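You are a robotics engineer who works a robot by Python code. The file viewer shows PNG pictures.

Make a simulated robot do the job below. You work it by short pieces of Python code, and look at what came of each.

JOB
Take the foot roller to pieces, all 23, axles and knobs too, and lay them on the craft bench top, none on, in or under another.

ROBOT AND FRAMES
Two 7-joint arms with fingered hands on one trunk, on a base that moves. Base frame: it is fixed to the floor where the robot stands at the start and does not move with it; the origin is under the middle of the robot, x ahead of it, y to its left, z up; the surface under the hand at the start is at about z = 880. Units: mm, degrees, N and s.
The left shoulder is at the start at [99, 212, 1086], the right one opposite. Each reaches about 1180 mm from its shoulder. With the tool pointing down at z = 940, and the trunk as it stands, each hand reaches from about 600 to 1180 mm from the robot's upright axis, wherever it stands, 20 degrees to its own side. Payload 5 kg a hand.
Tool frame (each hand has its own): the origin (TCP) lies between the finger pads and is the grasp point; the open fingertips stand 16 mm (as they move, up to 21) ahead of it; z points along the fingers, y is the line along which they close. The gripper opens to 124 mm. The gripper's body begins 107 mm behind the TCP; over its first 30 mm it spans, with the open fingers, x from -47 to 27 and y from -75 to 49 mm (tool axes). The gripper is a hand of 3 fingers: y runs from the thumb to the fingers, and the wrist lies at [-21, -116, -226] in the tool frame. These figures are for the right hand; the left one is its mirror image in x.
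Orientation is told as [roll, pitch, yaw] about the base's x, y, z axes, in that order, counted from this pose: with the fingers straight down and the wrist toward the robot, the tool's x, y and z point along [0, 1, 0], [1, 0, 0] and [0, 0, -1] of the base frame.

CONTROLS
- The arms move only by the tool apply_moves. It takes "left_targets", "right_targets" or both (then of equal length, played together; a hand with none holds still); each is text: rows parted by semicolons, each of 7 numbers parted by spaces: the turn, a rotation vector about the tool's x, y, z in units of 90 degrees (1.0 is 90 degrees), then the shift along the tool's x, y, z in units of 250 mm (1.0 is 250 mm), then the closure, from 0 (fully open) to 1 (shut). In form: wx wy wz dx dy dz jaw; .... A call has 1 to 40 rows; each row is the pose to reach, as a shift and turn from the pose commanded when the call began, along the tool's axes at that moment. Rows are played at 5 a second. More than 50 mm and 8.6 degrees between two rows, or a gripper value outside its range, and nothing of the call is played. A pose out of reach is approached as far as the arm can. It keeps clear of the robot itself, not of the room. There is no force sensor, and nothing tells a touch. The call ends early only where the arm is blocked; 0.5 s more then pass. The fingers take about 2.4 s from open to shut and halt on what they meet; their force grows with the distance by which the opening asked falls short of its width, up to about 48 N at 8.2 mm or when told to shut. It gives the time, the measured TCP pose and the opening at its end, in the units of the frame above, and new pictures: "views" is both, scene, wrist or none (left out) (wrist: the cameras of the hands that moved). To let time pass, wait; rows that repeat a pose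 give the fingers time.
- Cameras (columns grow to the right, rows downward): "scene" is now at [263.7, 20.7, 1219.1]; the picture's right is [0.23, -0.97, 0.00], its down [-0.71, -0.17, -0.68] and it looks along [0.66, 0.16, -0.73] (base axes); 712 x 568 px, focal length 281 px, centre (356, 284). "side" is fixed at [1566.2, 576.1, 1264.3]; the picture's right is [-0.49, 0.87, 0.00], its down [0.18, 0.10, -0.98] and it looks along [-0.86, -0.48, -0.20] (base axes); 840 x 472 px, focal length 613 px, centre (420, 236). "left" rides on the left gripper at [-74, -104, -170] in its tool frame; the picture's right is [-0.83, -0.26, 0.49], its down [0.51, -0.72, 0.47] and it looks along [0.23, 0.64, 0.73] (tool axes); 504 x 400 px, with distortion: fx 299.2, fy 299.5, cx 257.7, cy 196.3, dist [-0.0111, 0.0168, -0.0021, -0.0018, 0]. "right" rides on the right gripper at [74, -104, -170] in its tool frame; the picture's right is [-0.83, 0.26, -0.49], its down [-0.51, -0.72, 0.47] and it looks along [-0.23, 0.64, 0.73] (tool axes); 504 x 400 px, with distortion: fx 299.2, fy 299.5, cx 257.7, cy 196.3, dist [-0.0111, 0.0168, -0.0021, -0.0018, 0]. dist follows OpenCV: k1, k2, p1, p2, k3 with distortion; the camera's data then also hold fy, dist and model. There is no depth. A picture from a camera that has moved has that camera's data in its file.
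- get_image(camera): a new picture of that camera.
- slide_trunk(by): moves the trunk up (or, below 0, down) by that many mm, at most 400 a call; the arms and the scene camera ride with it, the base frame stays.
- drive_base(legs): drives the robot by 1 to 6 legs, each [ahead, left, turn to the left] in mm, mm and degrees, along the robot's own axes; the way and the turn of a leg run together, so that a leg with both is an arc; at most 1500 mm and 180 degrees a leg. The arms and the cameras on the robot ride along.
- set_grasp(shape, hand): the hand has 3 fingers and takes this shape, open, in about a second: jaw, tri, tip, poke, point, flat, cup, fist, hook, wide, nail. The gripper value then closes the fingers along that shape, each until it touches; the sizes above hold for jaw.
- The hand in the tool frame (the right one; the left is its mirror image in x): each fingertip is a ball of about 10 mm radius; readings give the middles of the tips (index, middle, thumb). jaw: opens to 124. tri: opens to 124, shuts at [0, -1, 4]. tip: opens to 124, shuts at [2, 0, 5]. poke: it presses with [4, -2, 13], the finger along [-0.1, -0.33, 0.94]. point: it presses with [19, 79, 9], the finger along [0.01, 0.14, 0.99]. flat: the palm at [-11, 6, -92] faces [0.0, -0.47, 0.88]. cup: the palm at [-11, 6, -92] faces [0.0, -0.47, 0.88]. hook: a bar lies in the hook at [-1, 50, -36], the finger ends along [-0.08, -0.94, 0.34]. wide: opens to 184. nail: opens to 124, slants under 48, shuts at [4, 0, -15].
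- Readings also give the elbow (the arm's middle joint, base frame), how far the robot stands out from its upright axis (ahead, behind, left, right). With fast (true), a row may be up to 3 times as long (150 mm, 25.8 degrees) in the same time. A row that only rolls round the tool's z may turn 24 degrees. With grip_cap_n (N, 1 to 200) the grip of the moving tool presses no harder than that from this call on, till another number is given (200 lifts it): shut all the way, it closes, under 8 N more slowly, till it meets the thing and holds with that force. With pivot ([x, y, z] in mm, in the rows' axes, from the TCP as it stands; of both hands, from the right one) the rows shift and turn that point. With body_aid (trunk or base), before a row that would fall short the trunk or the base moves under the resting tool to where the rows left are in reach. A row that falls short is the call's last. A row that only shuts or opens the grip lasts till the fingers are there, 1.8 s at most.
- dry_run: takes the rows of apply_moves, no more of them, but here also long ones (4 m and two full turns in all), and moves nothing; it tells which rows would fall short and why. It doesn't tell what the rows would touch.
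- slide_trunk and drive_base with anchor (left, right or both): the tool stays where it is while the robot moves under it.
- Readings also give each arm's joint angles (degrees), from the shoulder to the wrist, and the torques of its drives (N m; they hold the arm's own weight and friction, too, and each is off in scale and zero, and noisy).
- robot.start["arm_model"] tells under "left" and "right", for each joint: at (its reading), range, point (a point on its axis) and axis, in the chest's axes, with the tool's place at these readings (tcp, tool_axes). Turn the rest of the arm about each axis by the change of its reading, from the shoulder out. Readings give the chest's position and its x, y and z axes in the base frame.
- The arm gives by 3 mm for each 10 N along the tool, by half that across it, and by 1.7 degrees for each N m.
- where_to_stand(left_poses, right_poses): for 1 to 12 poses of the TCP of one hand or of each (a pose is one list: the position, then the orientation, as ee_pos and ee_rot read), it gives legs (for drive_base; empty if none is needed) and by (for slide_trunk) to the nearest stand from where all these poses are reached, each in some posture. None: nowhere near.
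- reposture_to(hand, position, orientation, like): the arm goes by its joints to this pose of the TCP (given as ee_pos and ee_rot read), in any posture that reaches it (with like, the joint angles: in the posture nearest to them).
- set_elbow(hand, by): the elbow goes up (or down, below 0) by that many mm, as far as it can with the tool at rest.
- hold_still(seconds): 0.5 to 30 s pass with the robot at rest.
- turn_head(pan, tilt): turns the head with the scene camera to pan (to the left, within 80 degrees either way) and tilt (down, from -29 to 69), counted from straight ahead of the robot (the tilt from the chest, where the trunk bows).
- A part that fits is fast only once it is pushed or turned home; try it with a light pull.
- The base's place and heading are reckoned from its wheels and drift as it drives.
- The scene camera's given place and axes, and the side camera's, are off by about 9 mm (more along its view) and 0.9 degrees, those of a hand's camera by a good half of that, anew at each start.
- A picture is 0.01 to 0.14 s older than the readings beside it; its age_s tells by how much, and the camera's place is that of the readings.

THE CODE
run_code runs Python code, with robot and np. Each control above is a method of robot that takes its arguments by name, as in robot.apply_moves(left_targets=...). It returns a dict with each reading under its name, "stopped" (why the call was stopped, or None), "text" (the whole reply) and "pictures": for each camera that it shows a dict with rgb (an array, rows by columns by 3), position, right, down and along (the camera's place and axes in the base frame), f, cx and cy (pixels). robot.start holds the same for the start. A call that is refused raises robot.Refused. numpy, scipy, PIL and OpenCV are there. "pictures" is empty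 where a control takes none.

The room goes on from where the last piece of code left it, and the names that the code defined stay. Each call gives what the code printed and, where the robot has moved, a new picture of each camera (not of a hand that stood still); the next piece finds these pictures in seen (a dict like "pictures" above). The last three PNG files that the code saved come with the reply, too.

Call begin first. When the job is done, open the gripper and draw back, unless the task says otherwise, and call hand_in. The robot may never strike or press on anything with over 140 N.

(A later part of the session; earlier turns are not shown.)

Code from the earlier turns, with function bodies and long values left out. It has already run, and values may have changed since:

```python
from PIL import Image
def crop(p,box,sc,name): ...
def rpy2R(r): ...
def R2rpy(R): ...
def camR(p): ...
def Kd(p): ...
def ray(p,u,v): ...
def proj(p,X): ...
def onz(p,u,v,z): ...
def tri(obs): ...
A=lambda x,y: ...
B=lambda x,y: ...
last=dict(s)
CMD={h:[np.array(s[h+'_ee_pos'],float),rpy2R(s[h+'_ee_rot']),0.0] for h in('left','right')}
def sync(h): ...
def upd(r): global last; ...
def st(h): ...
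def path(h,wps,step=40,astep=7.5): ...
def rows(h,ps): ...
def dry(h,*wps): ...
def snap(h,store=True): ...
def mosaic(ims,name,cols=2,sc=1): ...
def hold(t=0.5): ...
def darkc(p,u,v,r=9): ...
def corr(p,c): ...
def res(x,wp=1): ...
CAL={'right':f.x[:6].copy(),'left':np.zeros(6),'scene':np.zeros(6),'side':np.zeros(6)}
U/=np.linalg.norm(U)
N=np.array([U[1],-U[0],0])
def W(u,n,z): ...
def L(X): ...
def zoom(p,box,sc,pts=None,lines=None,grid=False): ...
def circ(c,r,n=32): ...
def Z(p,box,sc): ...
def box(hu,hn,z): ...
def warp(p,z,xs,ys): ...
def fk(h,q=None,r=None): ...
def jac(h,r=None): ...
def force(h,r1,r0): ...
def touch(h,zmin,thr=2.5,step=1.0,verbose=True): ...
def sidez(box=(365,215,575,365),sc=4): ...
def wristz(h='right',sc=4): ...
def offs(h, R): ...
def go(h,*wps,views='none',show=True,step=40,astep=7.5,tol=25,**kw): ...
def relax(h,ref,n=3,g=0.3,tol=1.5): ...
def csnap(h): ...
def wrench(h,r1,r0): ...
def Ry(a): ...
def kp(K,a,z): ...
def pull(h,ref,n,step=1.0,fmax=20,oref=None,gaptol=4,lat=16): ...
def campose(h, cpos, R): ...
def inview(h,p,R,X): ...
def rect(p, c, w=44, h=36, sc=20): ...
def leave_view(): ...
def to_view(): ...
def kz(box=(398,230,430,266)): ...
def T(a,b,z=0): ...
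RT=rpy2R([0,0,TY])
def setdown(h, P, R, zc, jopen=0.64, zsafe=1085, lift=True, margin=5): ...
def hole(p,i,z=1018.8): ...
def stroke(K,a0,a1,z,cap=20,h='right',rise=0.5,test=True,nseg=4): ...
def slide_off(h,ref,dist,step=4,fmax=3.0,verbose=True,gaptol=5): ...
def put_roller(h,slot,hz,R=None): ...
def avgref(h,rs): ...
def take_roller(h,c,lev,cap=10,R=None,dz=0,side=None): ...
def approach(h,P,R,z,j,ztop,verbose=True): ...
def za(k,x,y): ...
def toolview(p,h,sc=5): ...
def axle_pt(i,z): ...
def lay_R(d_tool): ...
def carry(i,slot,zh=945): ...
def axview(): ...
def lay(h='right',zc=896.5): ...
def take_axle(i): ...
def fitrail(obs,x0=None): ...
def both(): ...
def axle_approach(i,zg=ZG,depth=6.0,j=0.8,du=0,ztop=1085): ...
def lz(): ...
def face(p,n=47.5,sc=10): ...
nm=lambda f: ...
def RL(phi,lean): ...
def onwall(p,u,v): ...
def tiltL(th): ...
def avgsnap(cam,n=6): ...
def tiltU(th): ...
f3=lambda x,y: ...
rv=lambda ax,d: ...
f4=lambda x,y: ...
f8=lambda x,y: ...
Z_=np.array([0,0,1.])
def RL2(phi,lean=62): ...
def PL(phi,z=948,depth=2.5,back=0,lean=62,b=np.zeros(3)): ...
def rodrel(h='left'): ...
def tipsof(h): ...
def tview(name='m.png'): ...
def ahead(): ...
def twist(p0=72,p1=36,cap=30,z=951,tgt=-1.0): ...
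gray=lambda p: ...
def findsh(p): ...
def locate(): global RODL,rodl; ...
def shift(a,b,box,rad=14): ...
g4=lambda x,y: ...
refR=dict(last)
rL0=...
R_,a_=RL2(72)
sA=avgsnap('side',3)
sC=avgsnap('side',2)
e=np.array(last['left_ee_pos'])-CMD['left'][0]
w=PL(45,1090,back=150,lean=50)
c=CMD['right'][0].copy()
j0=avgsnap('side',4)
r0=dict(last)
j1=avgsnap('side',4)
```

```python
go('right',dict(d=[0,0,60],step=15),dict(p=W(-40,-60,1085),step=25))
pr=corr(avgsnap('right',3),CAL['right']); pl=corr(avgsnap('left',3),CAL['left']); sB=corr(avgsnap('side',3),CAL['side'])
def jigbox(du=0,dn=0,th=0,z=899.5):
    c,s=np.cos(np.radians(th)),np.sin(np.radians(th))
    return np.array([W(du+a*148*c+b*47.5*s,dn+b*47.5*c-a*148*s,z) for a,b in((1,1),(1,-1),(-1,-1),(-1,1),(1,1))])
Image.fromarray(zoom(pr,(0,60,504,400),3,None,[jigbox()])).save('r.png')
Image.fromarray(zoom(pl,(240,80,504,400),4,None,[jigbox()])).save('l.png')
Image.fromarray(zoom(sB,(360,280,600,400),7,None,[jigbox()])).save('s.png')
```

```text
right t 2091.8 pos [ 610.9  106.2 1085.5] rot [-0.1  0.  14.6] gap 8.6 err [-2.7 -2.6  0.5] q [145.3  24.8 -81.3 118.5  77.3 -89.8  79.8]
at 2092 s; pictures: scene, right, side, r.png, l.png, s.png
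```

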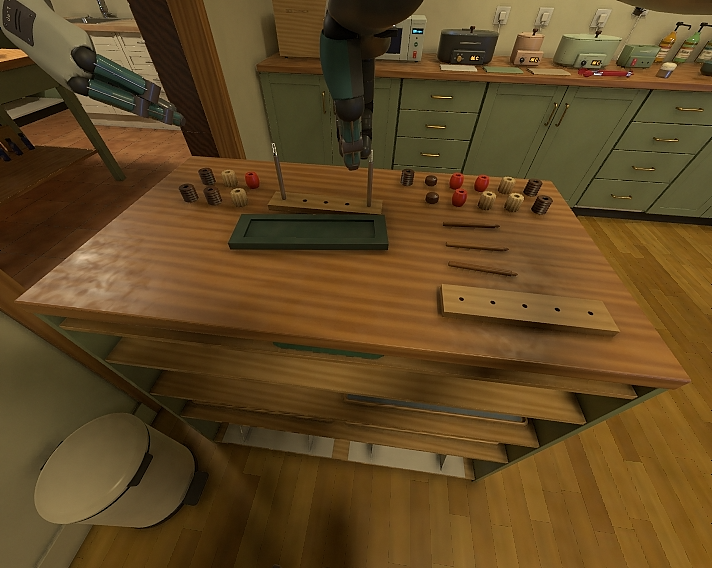

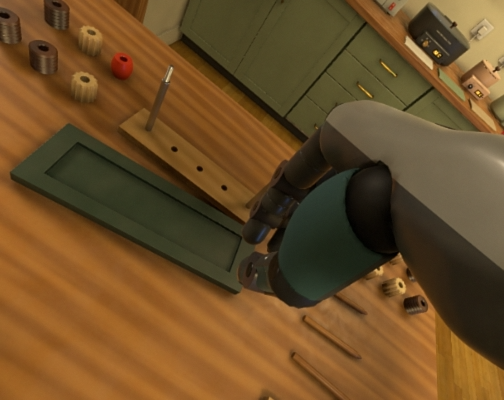

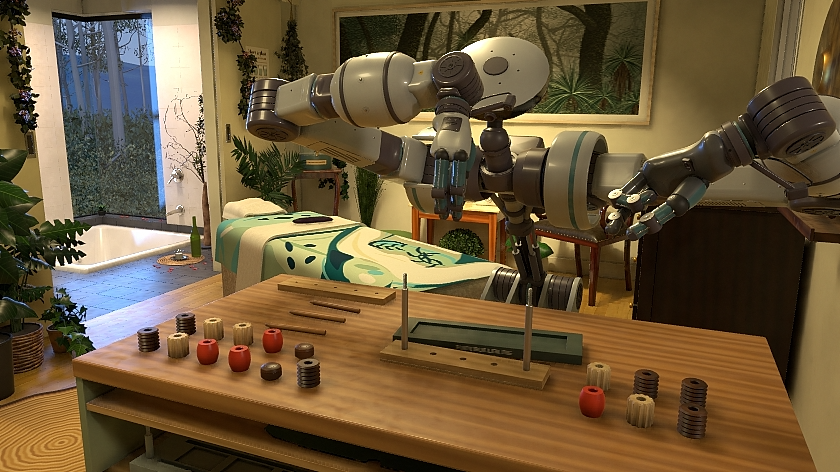

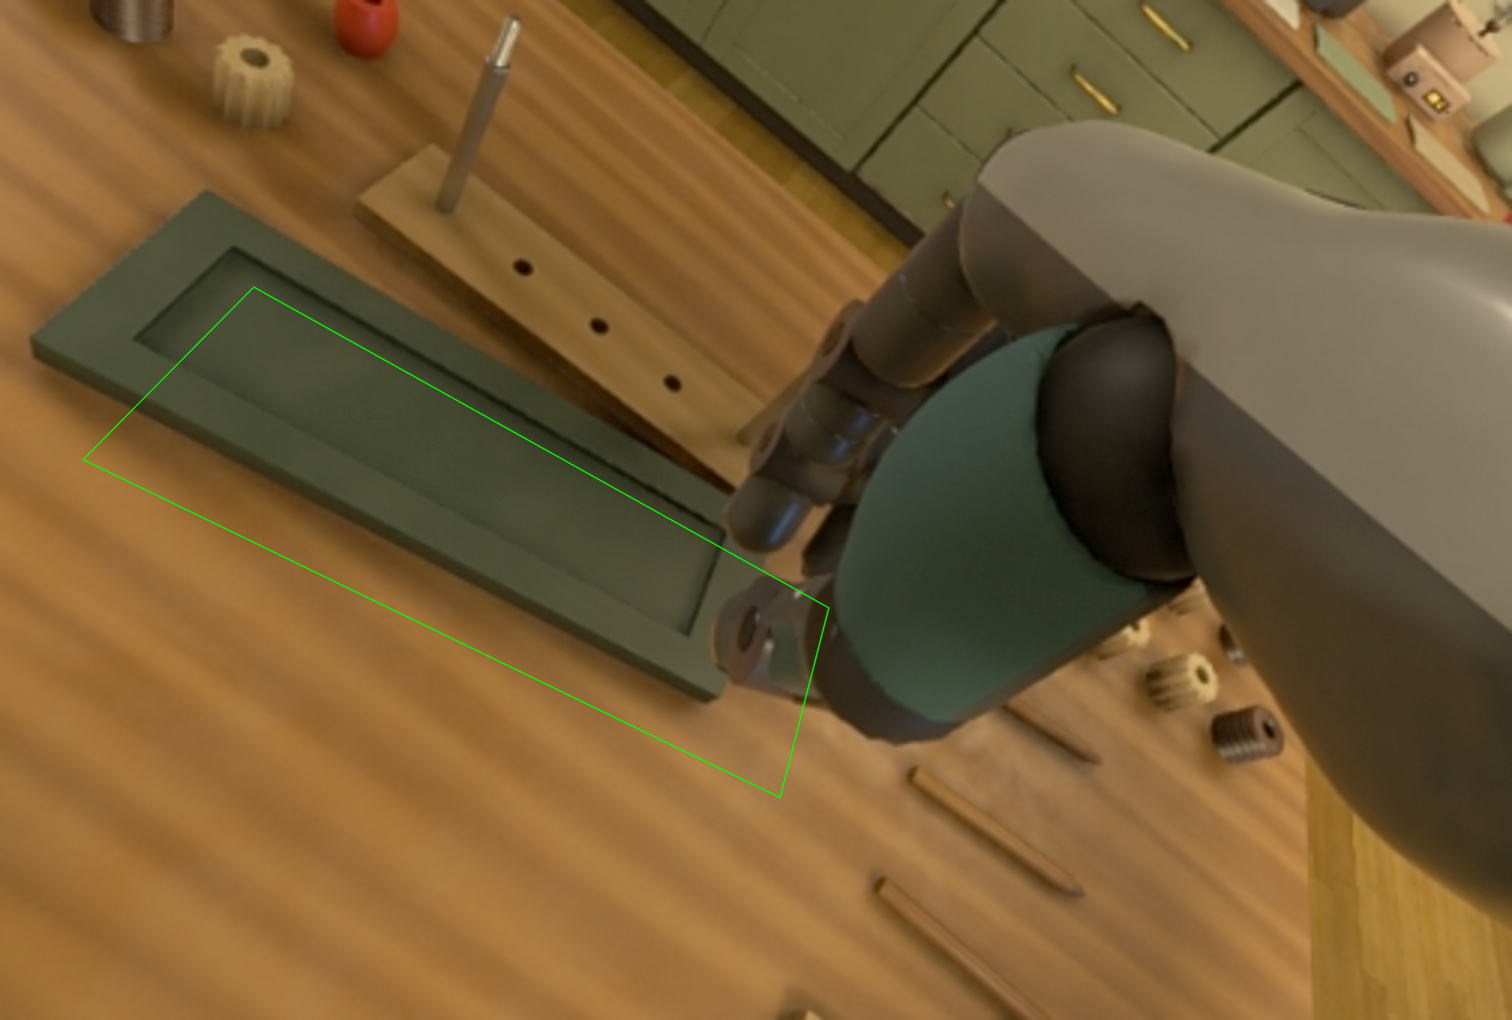

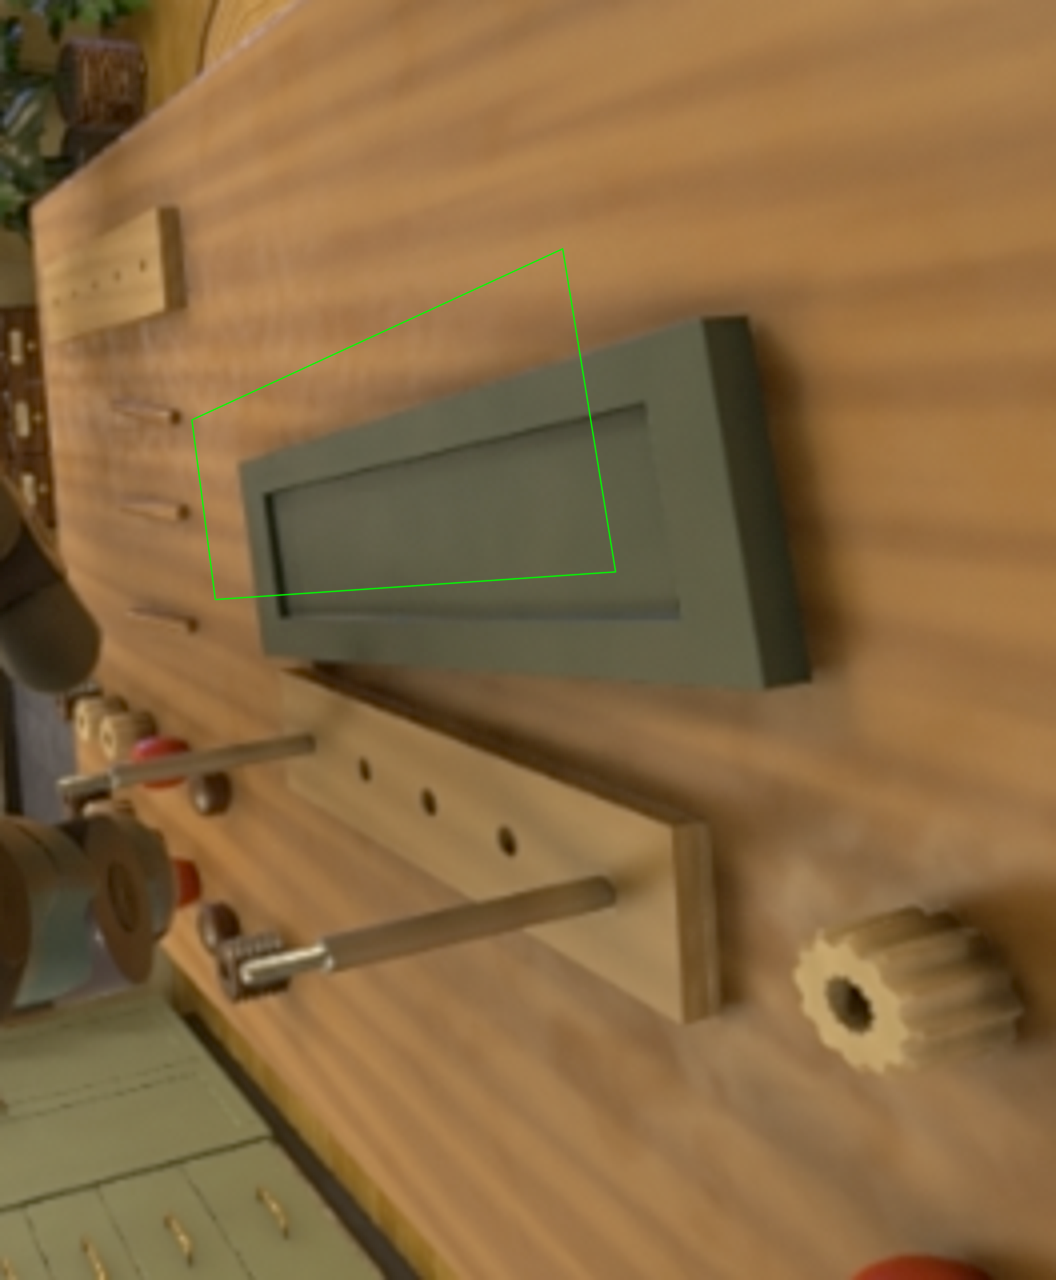

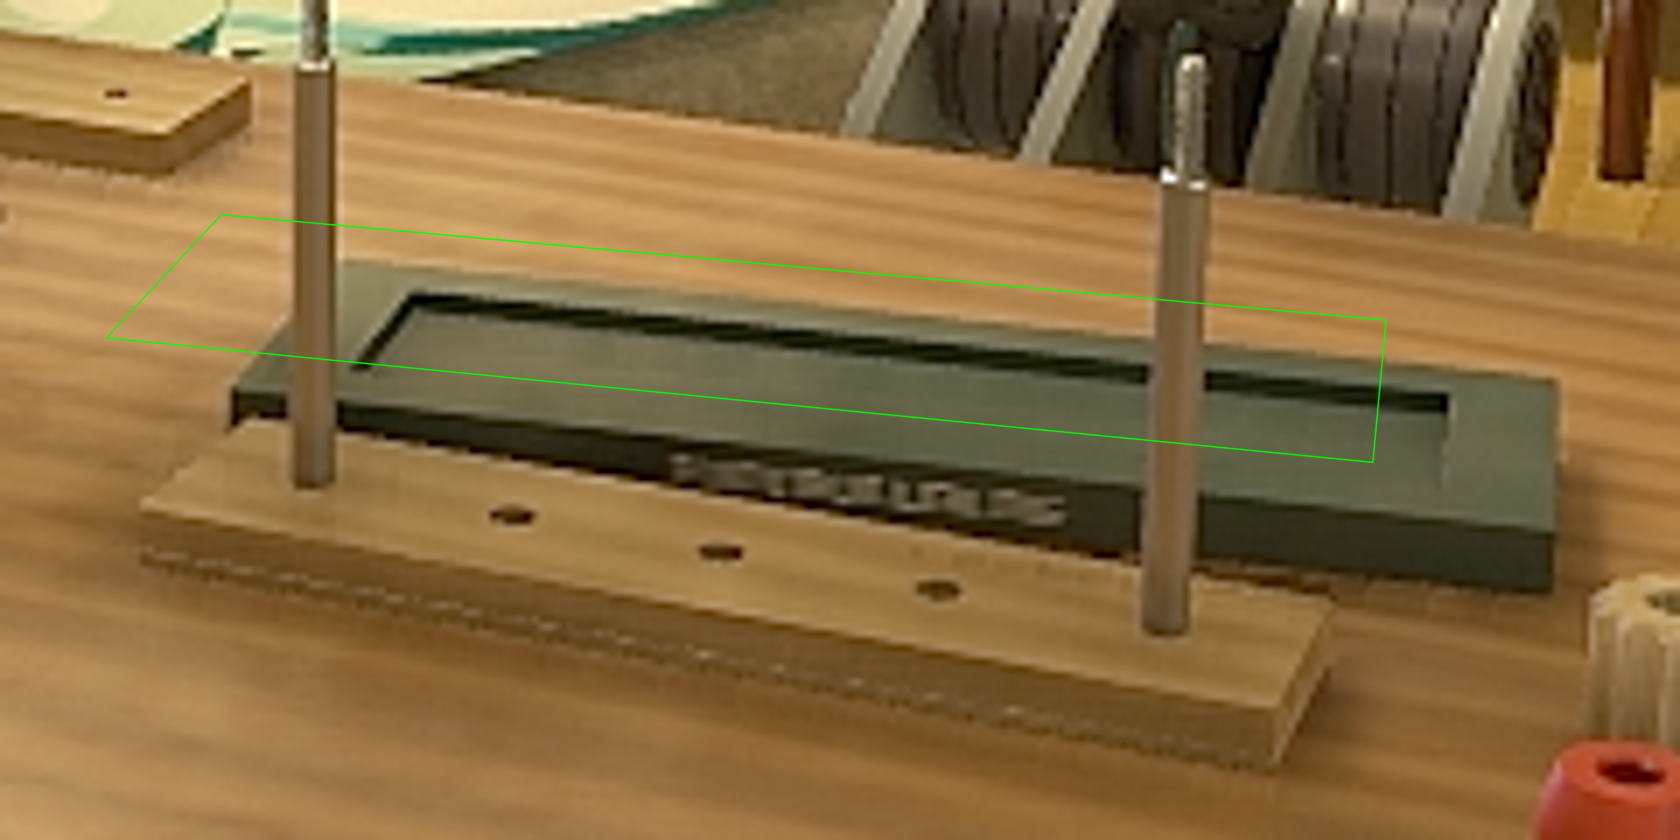

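```python
h3=lambda x,y:((x+0.5)/3-0.5,60+(y+0.5)/3-0.5); k4=lambda x,y:(240+(x+0.5)/4-0.5,80+(y+0.5)/4-0.5); k7=lambda x,y:(360+(x+0.5)/7-0.5,280+(y+0.5)/7-0.5)
for nm,pp,uv,o in (('r farL',pr,h3(207,190),(148,47.5)),('r nearL',pr,h3(32,337),(148,-47.5)),('l nearL',pl,k4(703,318),(148,-47.5)),('l farL',pl,k4(762,688),(148,47.5)),('l nearR',pl,k4(240,464),(-148,-47.5)),('l farR',pl,k4(266,655),(-148,47.5)),('s farR',sB,k7(232,389),(-148,47.5)),('s farL',sB,k7(1553,531),(148,47.5))):
    print(nm,L(onz(pp,*uv,899.5))[:2]-o)
dry('right',dict(p=W(40,26,1085)),dict(p=W(40,26,908)))
```

```text
r farL [40.2 30.7]
r nearL [40.9 31.5]
l nearL [46.1 32.8]
l farL [44.4 31.2]
l nearR [53.1 31. ]
l farR [53.6 28.1]
s farR [38.7 24.6]
s farL [38.8 29.9]
every row is in reach
right fingertips at the last pose, as now bent (base frame): [[686.0, 218.0, 904.0], [692.0, 195.0, 904.0], [660.0, 203.0, 905.0]]
at 2092 s; pictures: scene, side
```

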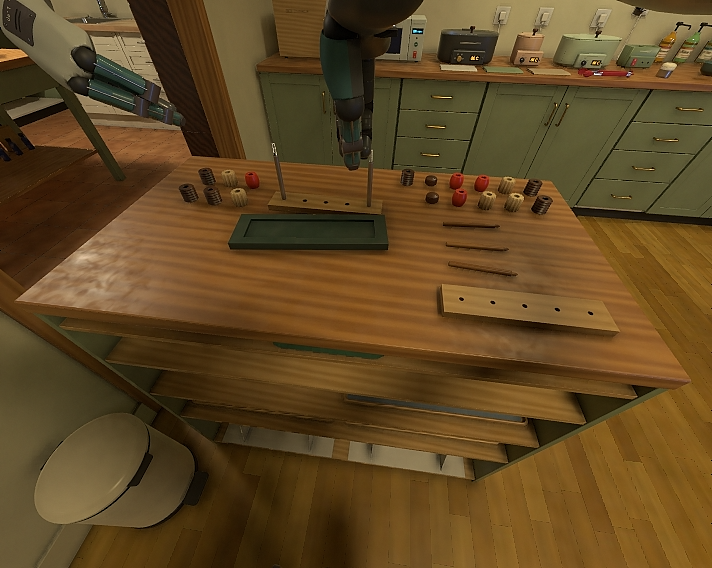

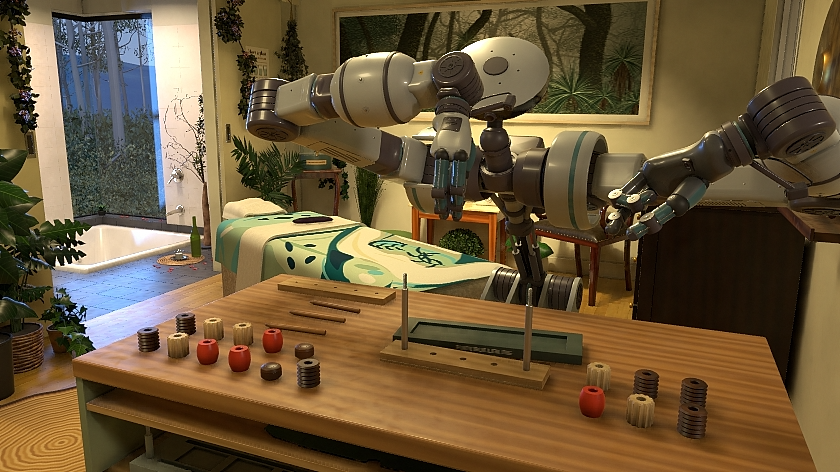

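```python
go('right',dict(j=0.99,n=3),grip_cap_n=12,show=False)
go('right',dict(p=W(41,30.5,1085),step=25),dict(p=W(41,30.5,945),step=25),show=False)
chk=snap('side',False); print(shift(sB,chk,(560,335,590,368),8),shift(sB,chk,(376,345,395,365),8))
b=approach('right',W(41,30.5,0),Ry(0),918,0.99,942)
r0=dict(last)
ok=touch('right',903,thr=2.0,step=1.0,verbose=False); print(ok,L(last['right_ee_pos']),last['right_fingertips'])
mosaic([zoom(snap('right',False),(0,60,420,400),2),zoom(snap('side',False),(360,280,600,400),4)],'m.png',2)
```

```text
(0.00 0.00, 1.00) (0.00 0.00, 0.99)
off by [ 0.5 -1.2  1.2] bias [ 3.1  0.6 -0. ] F [ 0.  -0.6  0.5]
True [ 41.3  31.9 907.7] [[8.9, 6.1, 5.4], [-15.7, 3.5, 2.2], [-0.9, -6.4, 3.1]]
at 2106 s; pictures: scene, right, side, m.png
```

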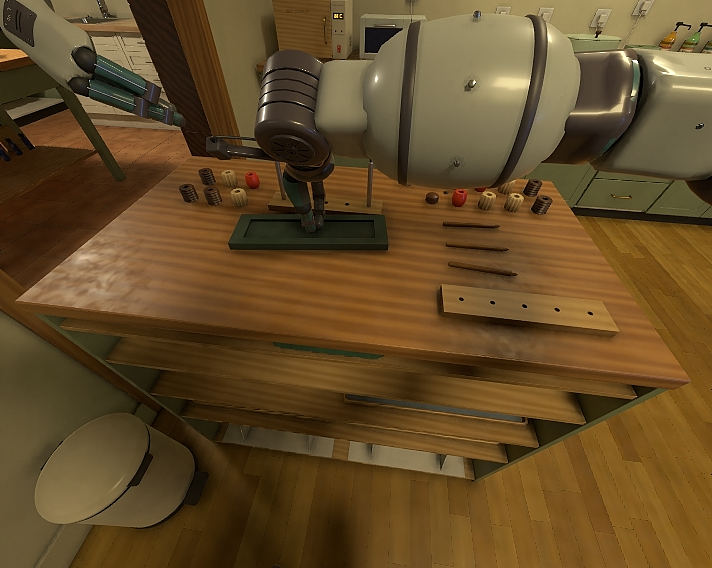

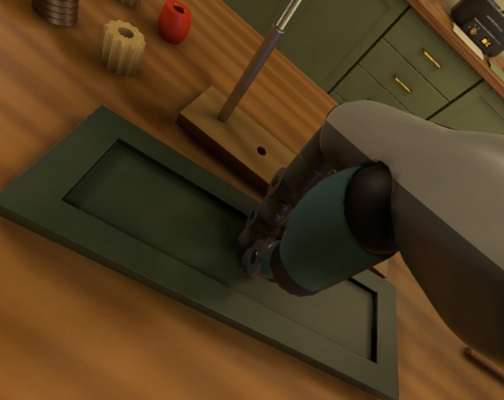

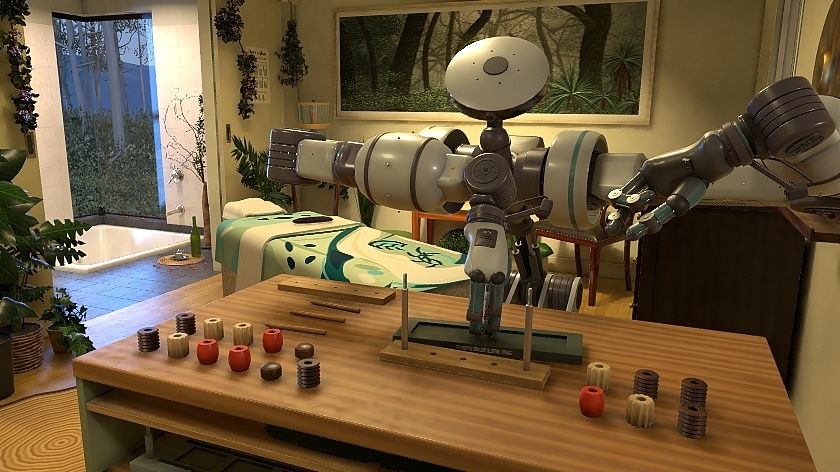

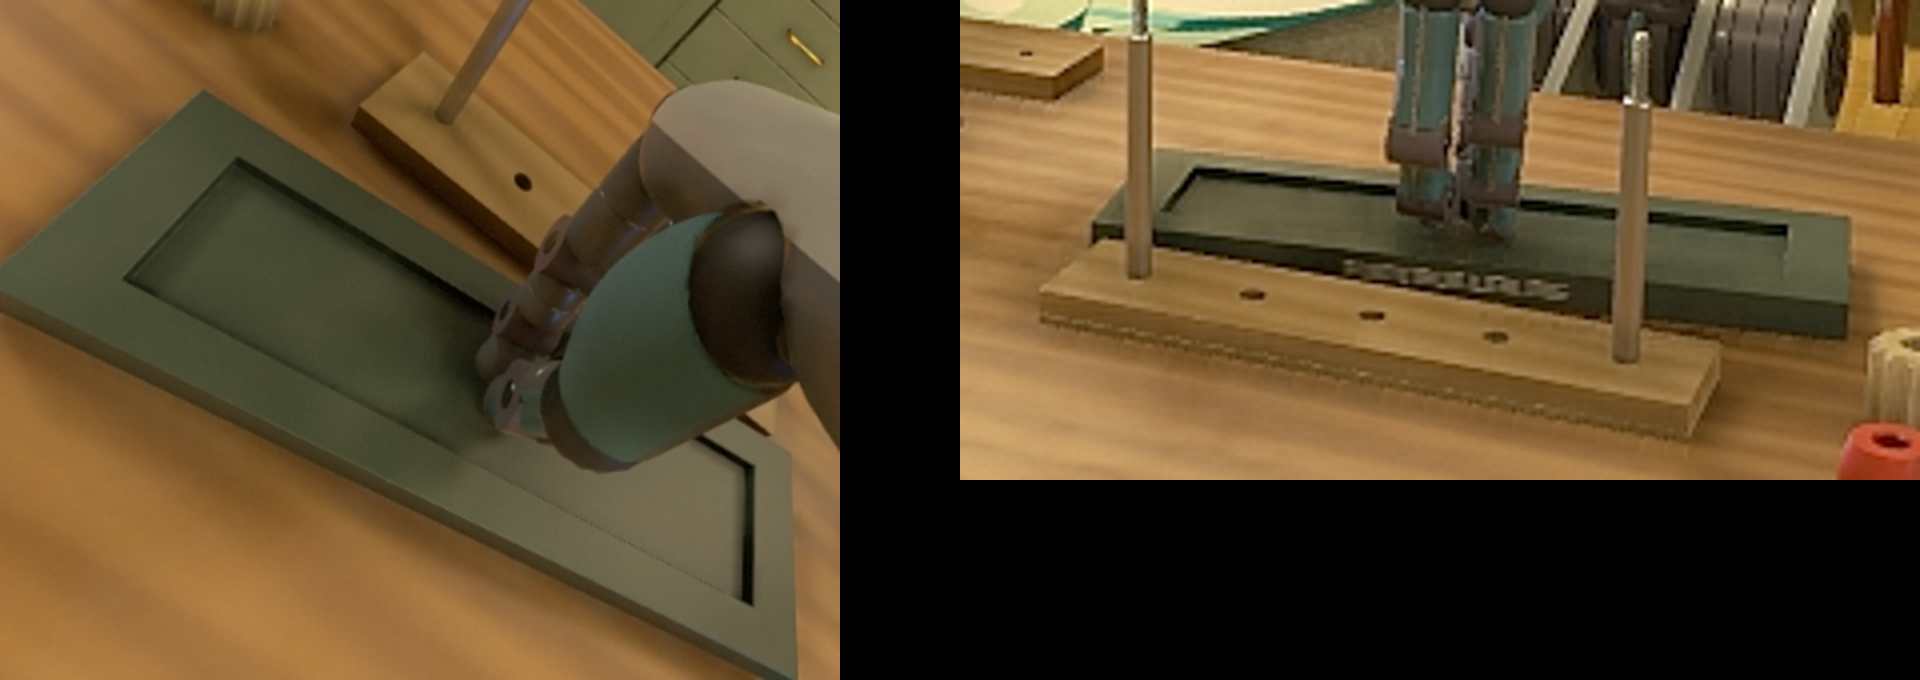

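```python
go('right',dict(d=[0,0,0.8]),show=False)
for i in range(20):
    r=go('right',dict(d=-2*N),show=False); F=force('right',r,r0); l=L(r['right_ee_pos'])
    print('%.1f'%L(CMD['right'][0])[1],l,'N %.1f z %.1f'%(F@N,F[2]),shift(sB,snap('side',False),(560,335,590,368),10))
    if F@N>13 or l[2]>912 or l[1]<-2: break
go('right',dict(d=4*N,step=2),dict(d=[0,0,20],step=5),dict(d=[0,0,40],step=12),show=False)
pr=csnap('right'); s2=csnap('side')
mosaic([zoom(pr,(0,60,420,400),2,None,[jigbox()]),zoom(s2,(360,280,600,400),4,None,[jigbox()])],'m.png',2)
```

```text
31.7 [ 41.   29.  909.2] N 0.4 z 0.4 (0.00 0.00, 0.99)
29.7 [ 41.2  27.7 908.3] N 0.6 z 1.9 (0.00 0.00, 0.99)
27.7 [ 39.7  25.6 907.6] N 0.4 z 0.3 (0.00 0.00, 0.99)
25.7 [ 40.8  22.4 908.3] N -0.0 z -0.2 (0.00 0.00, 0.99)
23.7 [ 39.5  21.3 906.9] N 0.4 z 1.4 (-0.12 0.00, 0.99)
21.7 [ 40.6  20.5 909.2] N -0.2 z 2.6 (-0.12 0.00, 0.99)
19.7 [ 40.3  17.8 908.3] N 1.3 z 1.9 (-0.12 0.00, 0.99)
17.7 [ 40.8  15.2 907.4] N 2.0 z 2.3 (-0.12 0.00, 0.98)
15.7 [ 39.1  13.9 907.9] N 3.2 z 2.8 (-0.12 0.00, 0.98)
13.7 [ 40.1  12.3 908.1] N 5.8 z 2.8 (-0.12 0.00, 0.98)
11.7 [ 39.8  11.1 909.1] N 7.9 z 3.3 (-0.12 0.00, 0.98)
9.7 [ 39.7  10.2 909.4] N 9.2 z 5.2 (-0.12 0.00, 0.98)
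7.7 [ 39.3  10.1 908.3] N 12.4 z 4.4 (-0.12 0.00, 0.98)
5.7 [ 39.6   8.1 909. ] N 13.4 z 6.0 (-0.12 0.00, 0.98)
at 2117 s; pictures: scene, right, side, m.png
```

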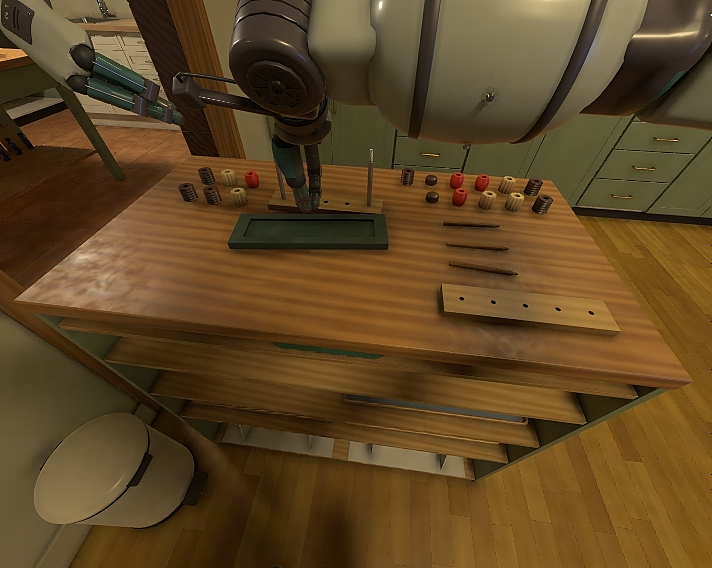

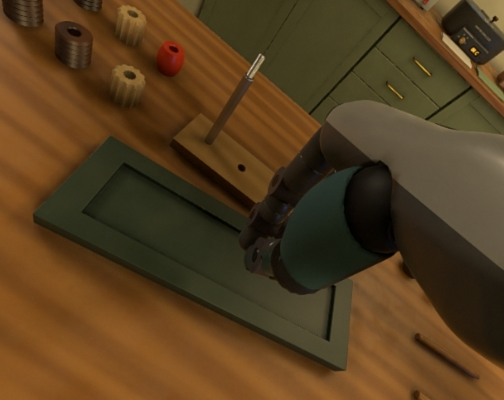

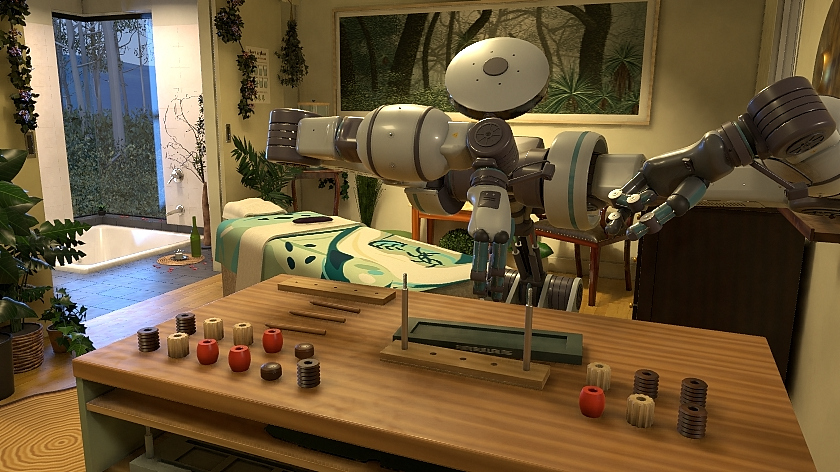

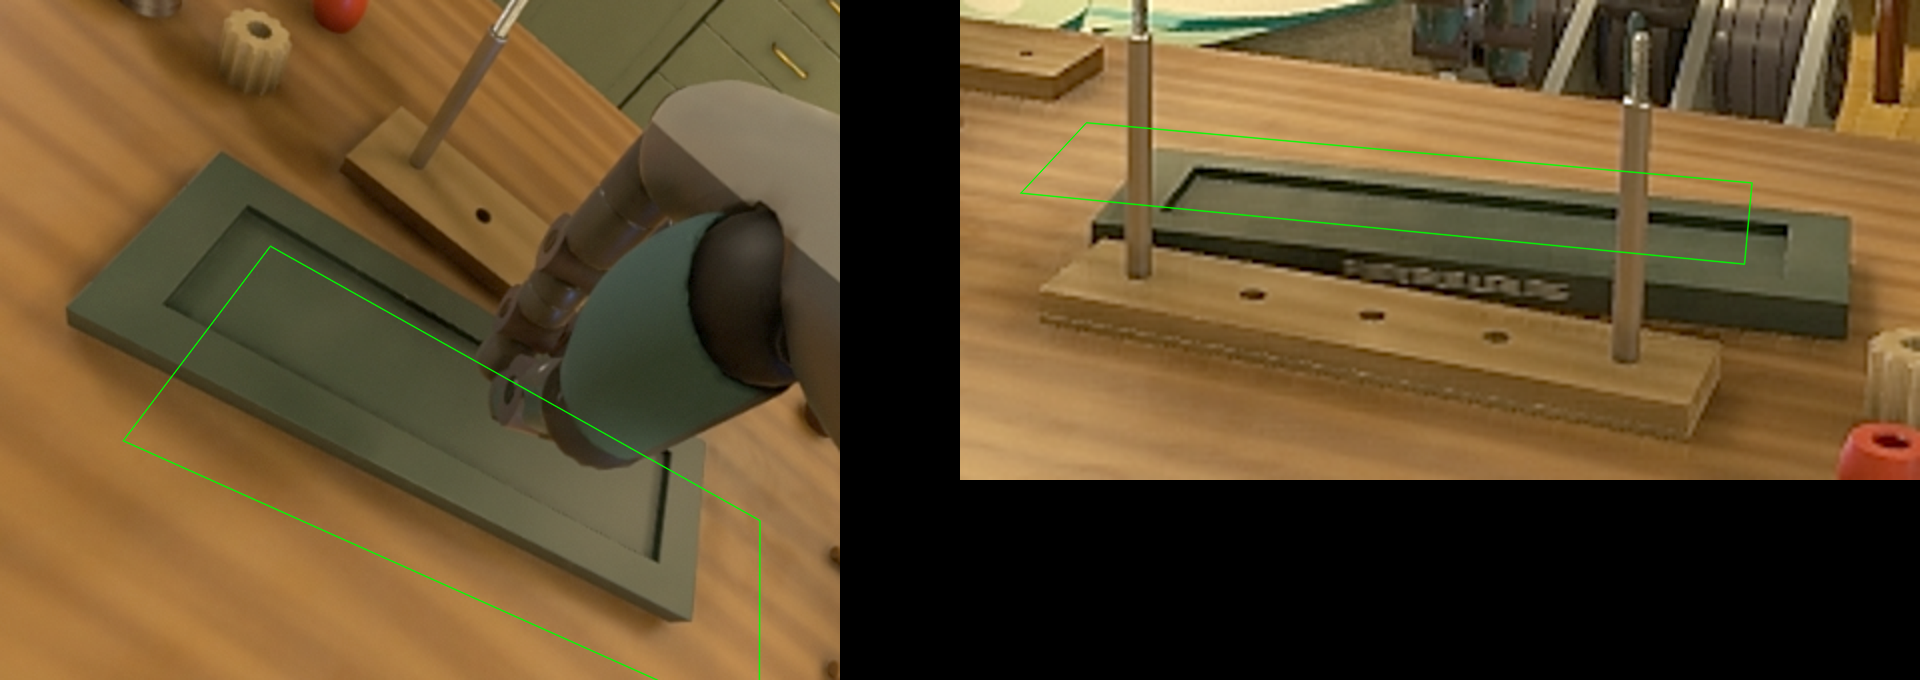

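```python
go('right',dict(d=[0,0,120],step=25),dict(p=T(200,230,1100),R=RT,j=0.6,step=30))
RLq,aq=RL(65,38)
Pq=W(188.5+30,42,903)
dry('left',dict(p=Pq+[0,0,150],R=RLq,j=0.97),dict(p=Pq),dict(p=Pq-45*U))
cam=Pq+RLq@[-74,-104,-170]; print('camera',cam,'wrist',Pq+RLq@[21,-116,-226])
for ab in ((310,740),(310,800),(310,860)): print(L(T(*ab,914)))
go('left',dict(p=Pq+[0,0,150],R=RLq,j=0.97,astep=4,step=20)); print(fk('left')[2][3:],last['stands out'],last['left_fingertips'])
```

```text
right t 2120.8 pos [ 689.8 -115.3 1102.4] rot [0.1 0.2 5.9] gap 49.1 err [-0.2 -2.1  2.4] q [144.2  48.6 -81.3 117.8  78.5 -87.7  63.5]
every row is in reach
left fingertips at the last pose, as now bent (base frame): [[643.0, 327.0, 901.0], [645.0, 365.0, 959.0], [677.0, 356.0, 904.0]]
camera [621.7 576.6 991.4] wrist [ 656.8  553.2 1094. ]
[212.2 146.1 914. ]
[271.4 155.6 914. ]
[330.7 165.  914. ]
left t 2122.5 pos [ 648.8  387.3 1052.7] rot [  37.8   -0.3 -140.1] gap 3.6 err [ 2.6  2.5 -0.3] q [ -31.2  104.6   79.6   95.   147.   -90.6 -127.7]
[[ 241.   665.7 1150.5]
 [ 382.6  652.7 1182.8]
 [ 659.5  553.2 1242.4]
 [ 651.3  511.3 1207.8]] [772.0, 296.0, 741.0, 628.0] [[-2.7, 10.9, 5.4], [12.6, -3.8, -57.4], [-0.1, -14.1, 2.4]]
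at 2122 s; pictures: scene, right, left, side
```

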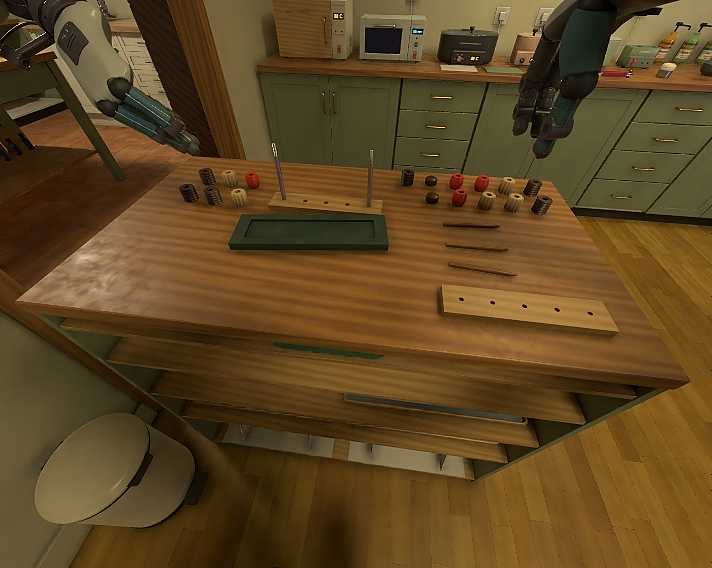

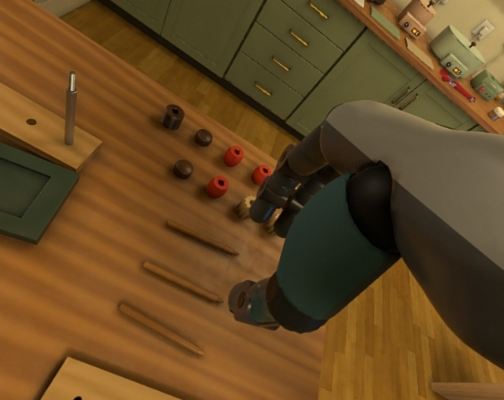

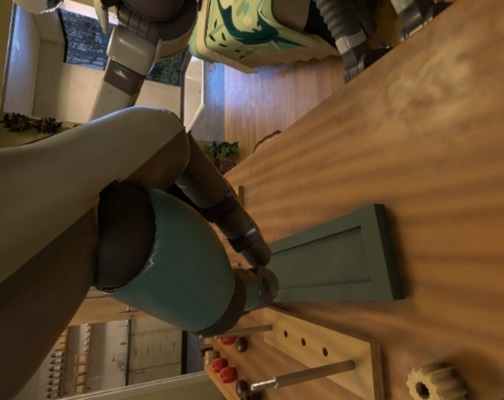

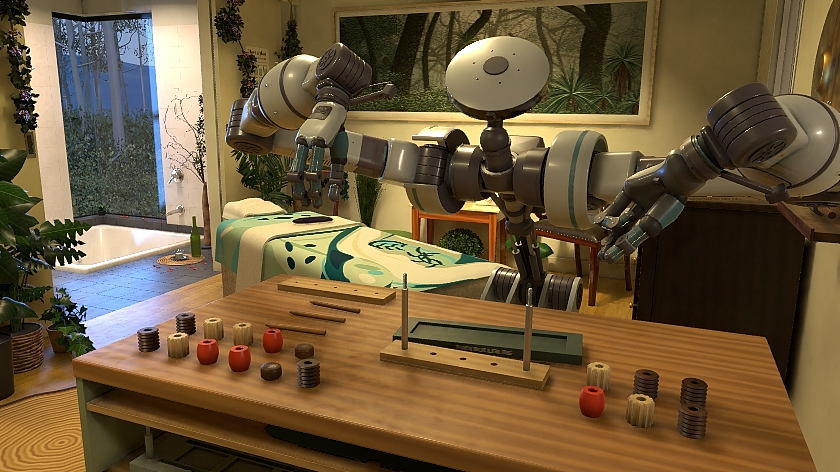

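```python
Pq=W(188.5+32,48,0)
go('left',dict(p=Pq+[0,0,945],step=20),dict(p=Pq+[0,0,915],step=8),show=False)
print(shift(sB,snap('side',False),(415,316,445,330),8))
r0=dict(last); go('left',dict(p=Pq+[0,0,905],step=3),show=False)
for i in range(6):
    if tipsof('left')[0,2]<895.5 or force('left',last,r0)[2]>2.5: break
    go('left',dict(d=[0,0,-1]),show=False)
print([L(t) for t in tipsof('left')],force('left',last,r0)); r0=dict(last)
for i in range(30):
    r=go('left',dict(d=-2*U),show=False); F=force('left',r,r0); t=L(tipsof('left')[0])
    sh=shift(sB,snap('side',False),(412,317,440,333),16)
    print('%.1f'%L(CMD['left'][0])[0],t,'U %.1f N %.1f z %.1f'%(F@U,F@N,F[2]),r['left_finger_gap'],sh)
    if F@U>28 or t[2]>900 or t[0]<188.5+9-26: break
go('left',dict(d=22*U+[0,0,2],step=3),dict(d=[0,0,30],step=8),dict(d=[0,0,100],step=25))
s2=csnap('side'); pl=csnap('left')
mosaic([zoom(pl,(200,80,504,400),3,None,[jigbox()]),zoom(s2,(360,280,600,400),4,None,[jigbox()])],'m.png',2)
```

```text
(0.00 0.00, 0.99)
[array([214.2,  38.5, 896.5]), array([245.7,  41.1, 955.6]), array([224.3,  62. , 899. ])] [-0.4  0.1 -0.2]
218.5 [213.6  39.2 895.6] U -0.2 N 0.4 z 0.3 2.7 (0.00 0.00, 0.98)
216.5 [211.4  39.3 894.4] U -0.1 N -0.0 z 0.2 2.7 (0.00 0.00, 0.98)
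214.5 [207.9  39.4 895.8] U 0.5 N 0.7 z 0.6 2.7 (0.00 0.00, 0.98)
212.5 [205.7  38.1 895.9] U -0.3 N 0.5 z 0.3 2.7 (0.00 0.00, 0.98)
210.5 [204.9  39.2 894.6] U 0.4 N 0.6 z 0.9 2.7 (0.00 0.00, 0.98)
208.5 [202.9  39.3 894.4] U -1.0 N -0.1 z -0.3 2.7 (0.00 0.00, 0.98)
206.5 [201.6  39.1 898.1] U 0.5 N 0.4 z 0.1 2.8 (0.00 0.00, 0.98)
204.5 [201.8  41.3 895.9] U 2.5 N -0.3 z 0.4 3.3 (0.00 0.00, 0.98)
202.5 [200.2  40.8 897. ] U 5.8 N -1.8 z -0.6 3.5 (0.00 0.00, 0.98)
200.5 [200.6  40.7 897.6] U 9.9 N -2.7 z -0.5 2.4 (0.00 0.00, 0.98)
198.5 [199.7  40.7 897. ] U 12.2 N -1.7 z -0.5 3.0 (-0.50 -0.12, 0.97)
196.5 [198.1  41.5 898.4] U 13.1 N 0.8 z -1.0 5.1 (-1.50 -0.25, 0.96)
194.5 [197.   42.1 897.6] U 15.6 N 1.9 z 1.3 2.1 (-2.38 -0.38, 0.95)
192.5 [192.2  38.1 896.3] U 14.4 N 1.9 z -0.1 2.6 (-4.50 -0.75, 0.93)
190.5 [191.   37.4 896.6] U 14.6 N 0.8 z 0.3 6.0 (-5.25 -0.75, 0.92)
188.5 [188.2  38.1 895. ] U 13.6 N 0.2 z 0.8 3.6 (-7.00 -1.00, 0.90)
186.5 [187.4  38.8 895.4] U 14.4 N -0.3 z 0.5 3.7 (-7.75 -1.00, 0.89)
184.5 [184.   40.7 895.9] U 12.6 N -1.3 z -0.7 4.0 (-8.38 -1.12, 0.86)
182.5 [184.6  40.  896.3] U 12.3 N 0.9 z -1.5 5.0 (-8.62 -1.12, 0.85)
180.5 [180.9  38.7 895.3] U 13.3 N 1.0 z -0.0 4.8 (-9.00 -1.25, 0.82)
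178.5 [180.1  38.5 897.4] U 13.8 N -0.1 z 0.6 3.5 (-9.00 -1.25, 0.80)
176.5 [179.1  38.4 895.9] U 12.5 N 0.4 z -1.0 4.3 (-13.12 -1.75, 0.82)
174.5 [176.4  39.5 895.3] U 14.2 N 1.0 z -0.6 1.7 (-14.25 -1.88, 0.82)
172.5 [172.7  40.2 895.3] U 12.6 N 0.6 z -1.4 1.3 (-16.00 -2.12, 0.83)
170.5 [171.9  39.3 895.4] U 11.8 N 0.6 z -1.8 4.5 (-9.75 -1.50, 0.80)
168.5 [169.8  39.5 896.1] U 10.9 N -0.3 z -2.2 4.0 (-9.62 -1.50, 0.80)
left t 2148.6 pos [ 660.3  362.5 1034.6] rot [  37.9   -0.1 -140.2] gap 2.6 err [1.2 3.2 3.6] q [ -29.5  106.3   75.8   96.   147.5  -86.9 -128.5]
at 2149 s; pictures: scene, left, side, m.png
```

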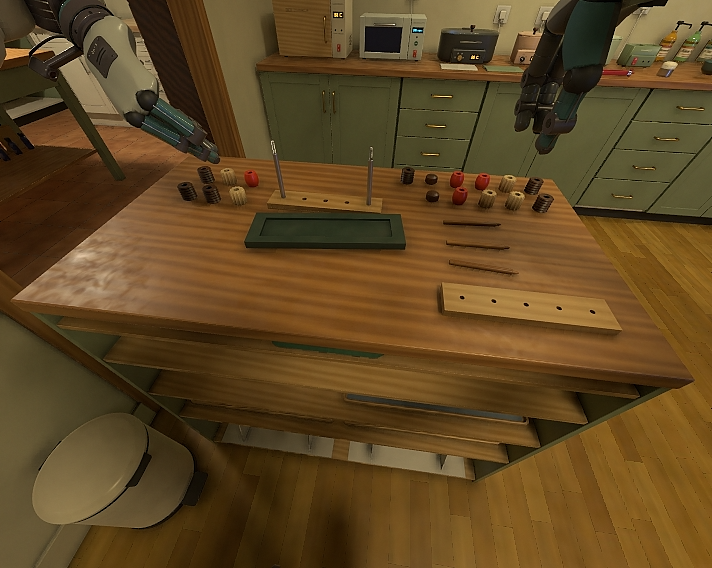

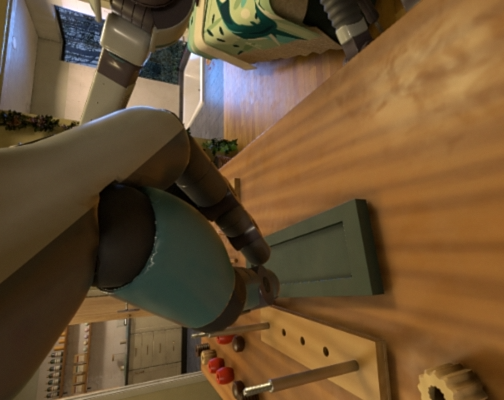

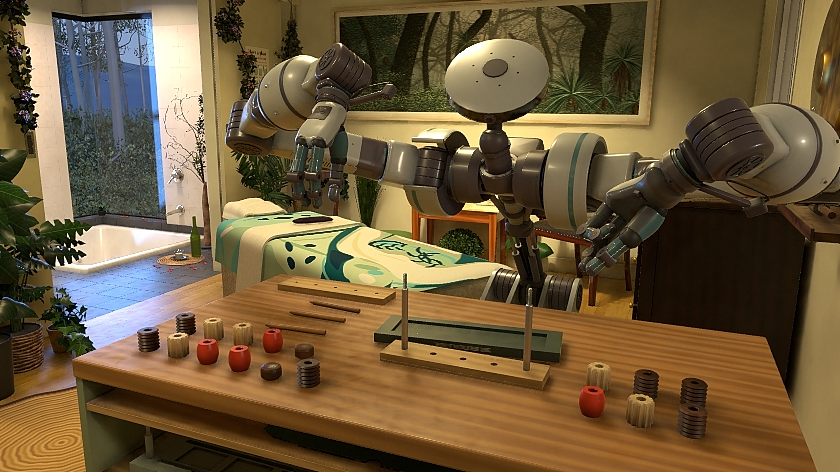

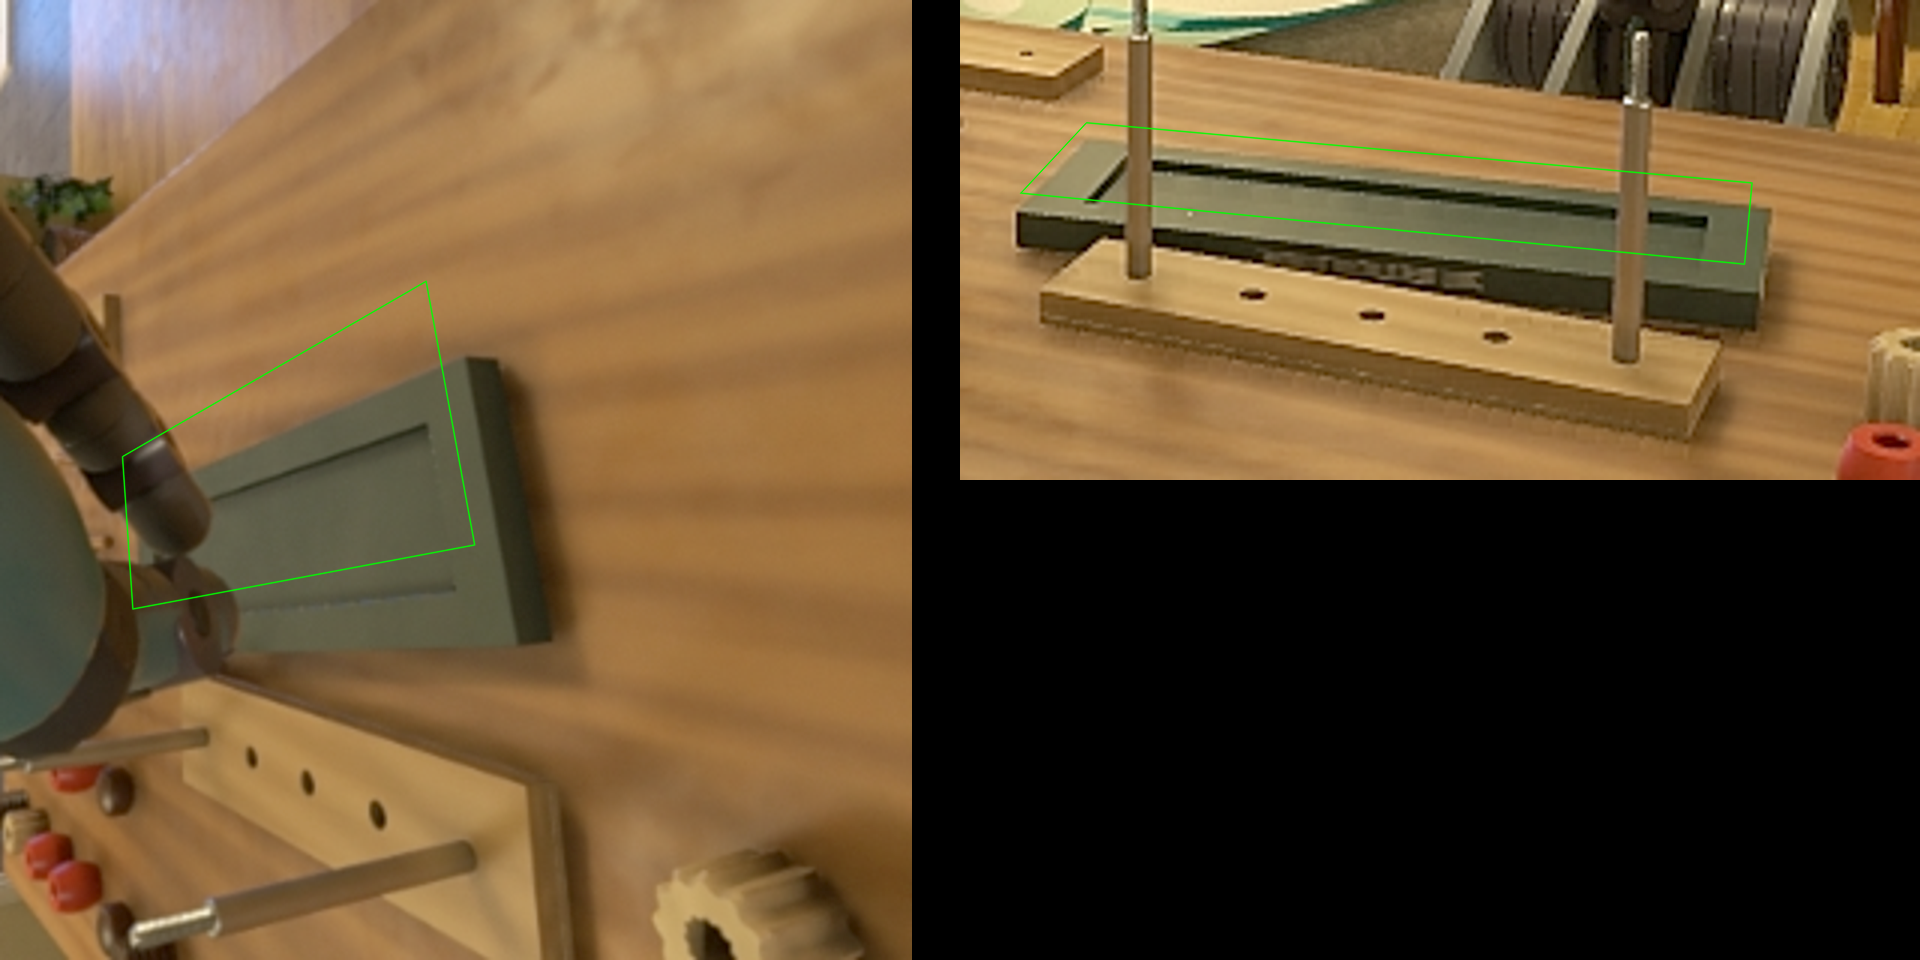

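```python
w=dict(p=T(150,800,1110),R=RL2(40,35)[0],j=0.3,astep=4,step=25)
go('left',dict(d=[0,0,60],step=20),w); print(fk('left')[2][3:],last['stands out'])
upd(robot.set_grasp(shape='poke',hand='right')); CMD['right'][2]=0
print(last['right_fingertips'])
go('right',dict(p=[778,212,1100],R=RT,step=30),dict(p=[778,212,985],step=25))
pr=corr(avgsnap('right',2),CAL['right']); Image.fromarray(zoom(pr,(0,100,420,400),4)).save('r.png')
```

```text
left t 2150.7 pos [ 583.1  450.6 1113.8] rot [  35.3    0.  -124.2] gap 87.6 err [-0.1  1.6  3.8] q [ -16.9   94.3   77.5  100.3  143.3  -92.1 -109.4]
[[ 159.3  686.  1127. ]
 [ 291.8  685.3 1188. ]
 [ 556.3  610.1 1308.5]
 [ 558.6  568.5 1272.6]] [772.0, 297.0, 775.0, 627.0]
[[5.1, -4.4, 2.3], [-12.6, -4.0, -50.9], [22.8, 5.1, -43.3]]
right t 2156.2 pos [776.8 210.5 983.3] rot [0.  0.1 5.9] gap 0.0 err [-1.2 -1.5 -1.7] q [138.2   9.4 -89.9  91.   66.1 -83.2  77.6]
at 2156 s; pictures: scene, right, left, side, r.png
```

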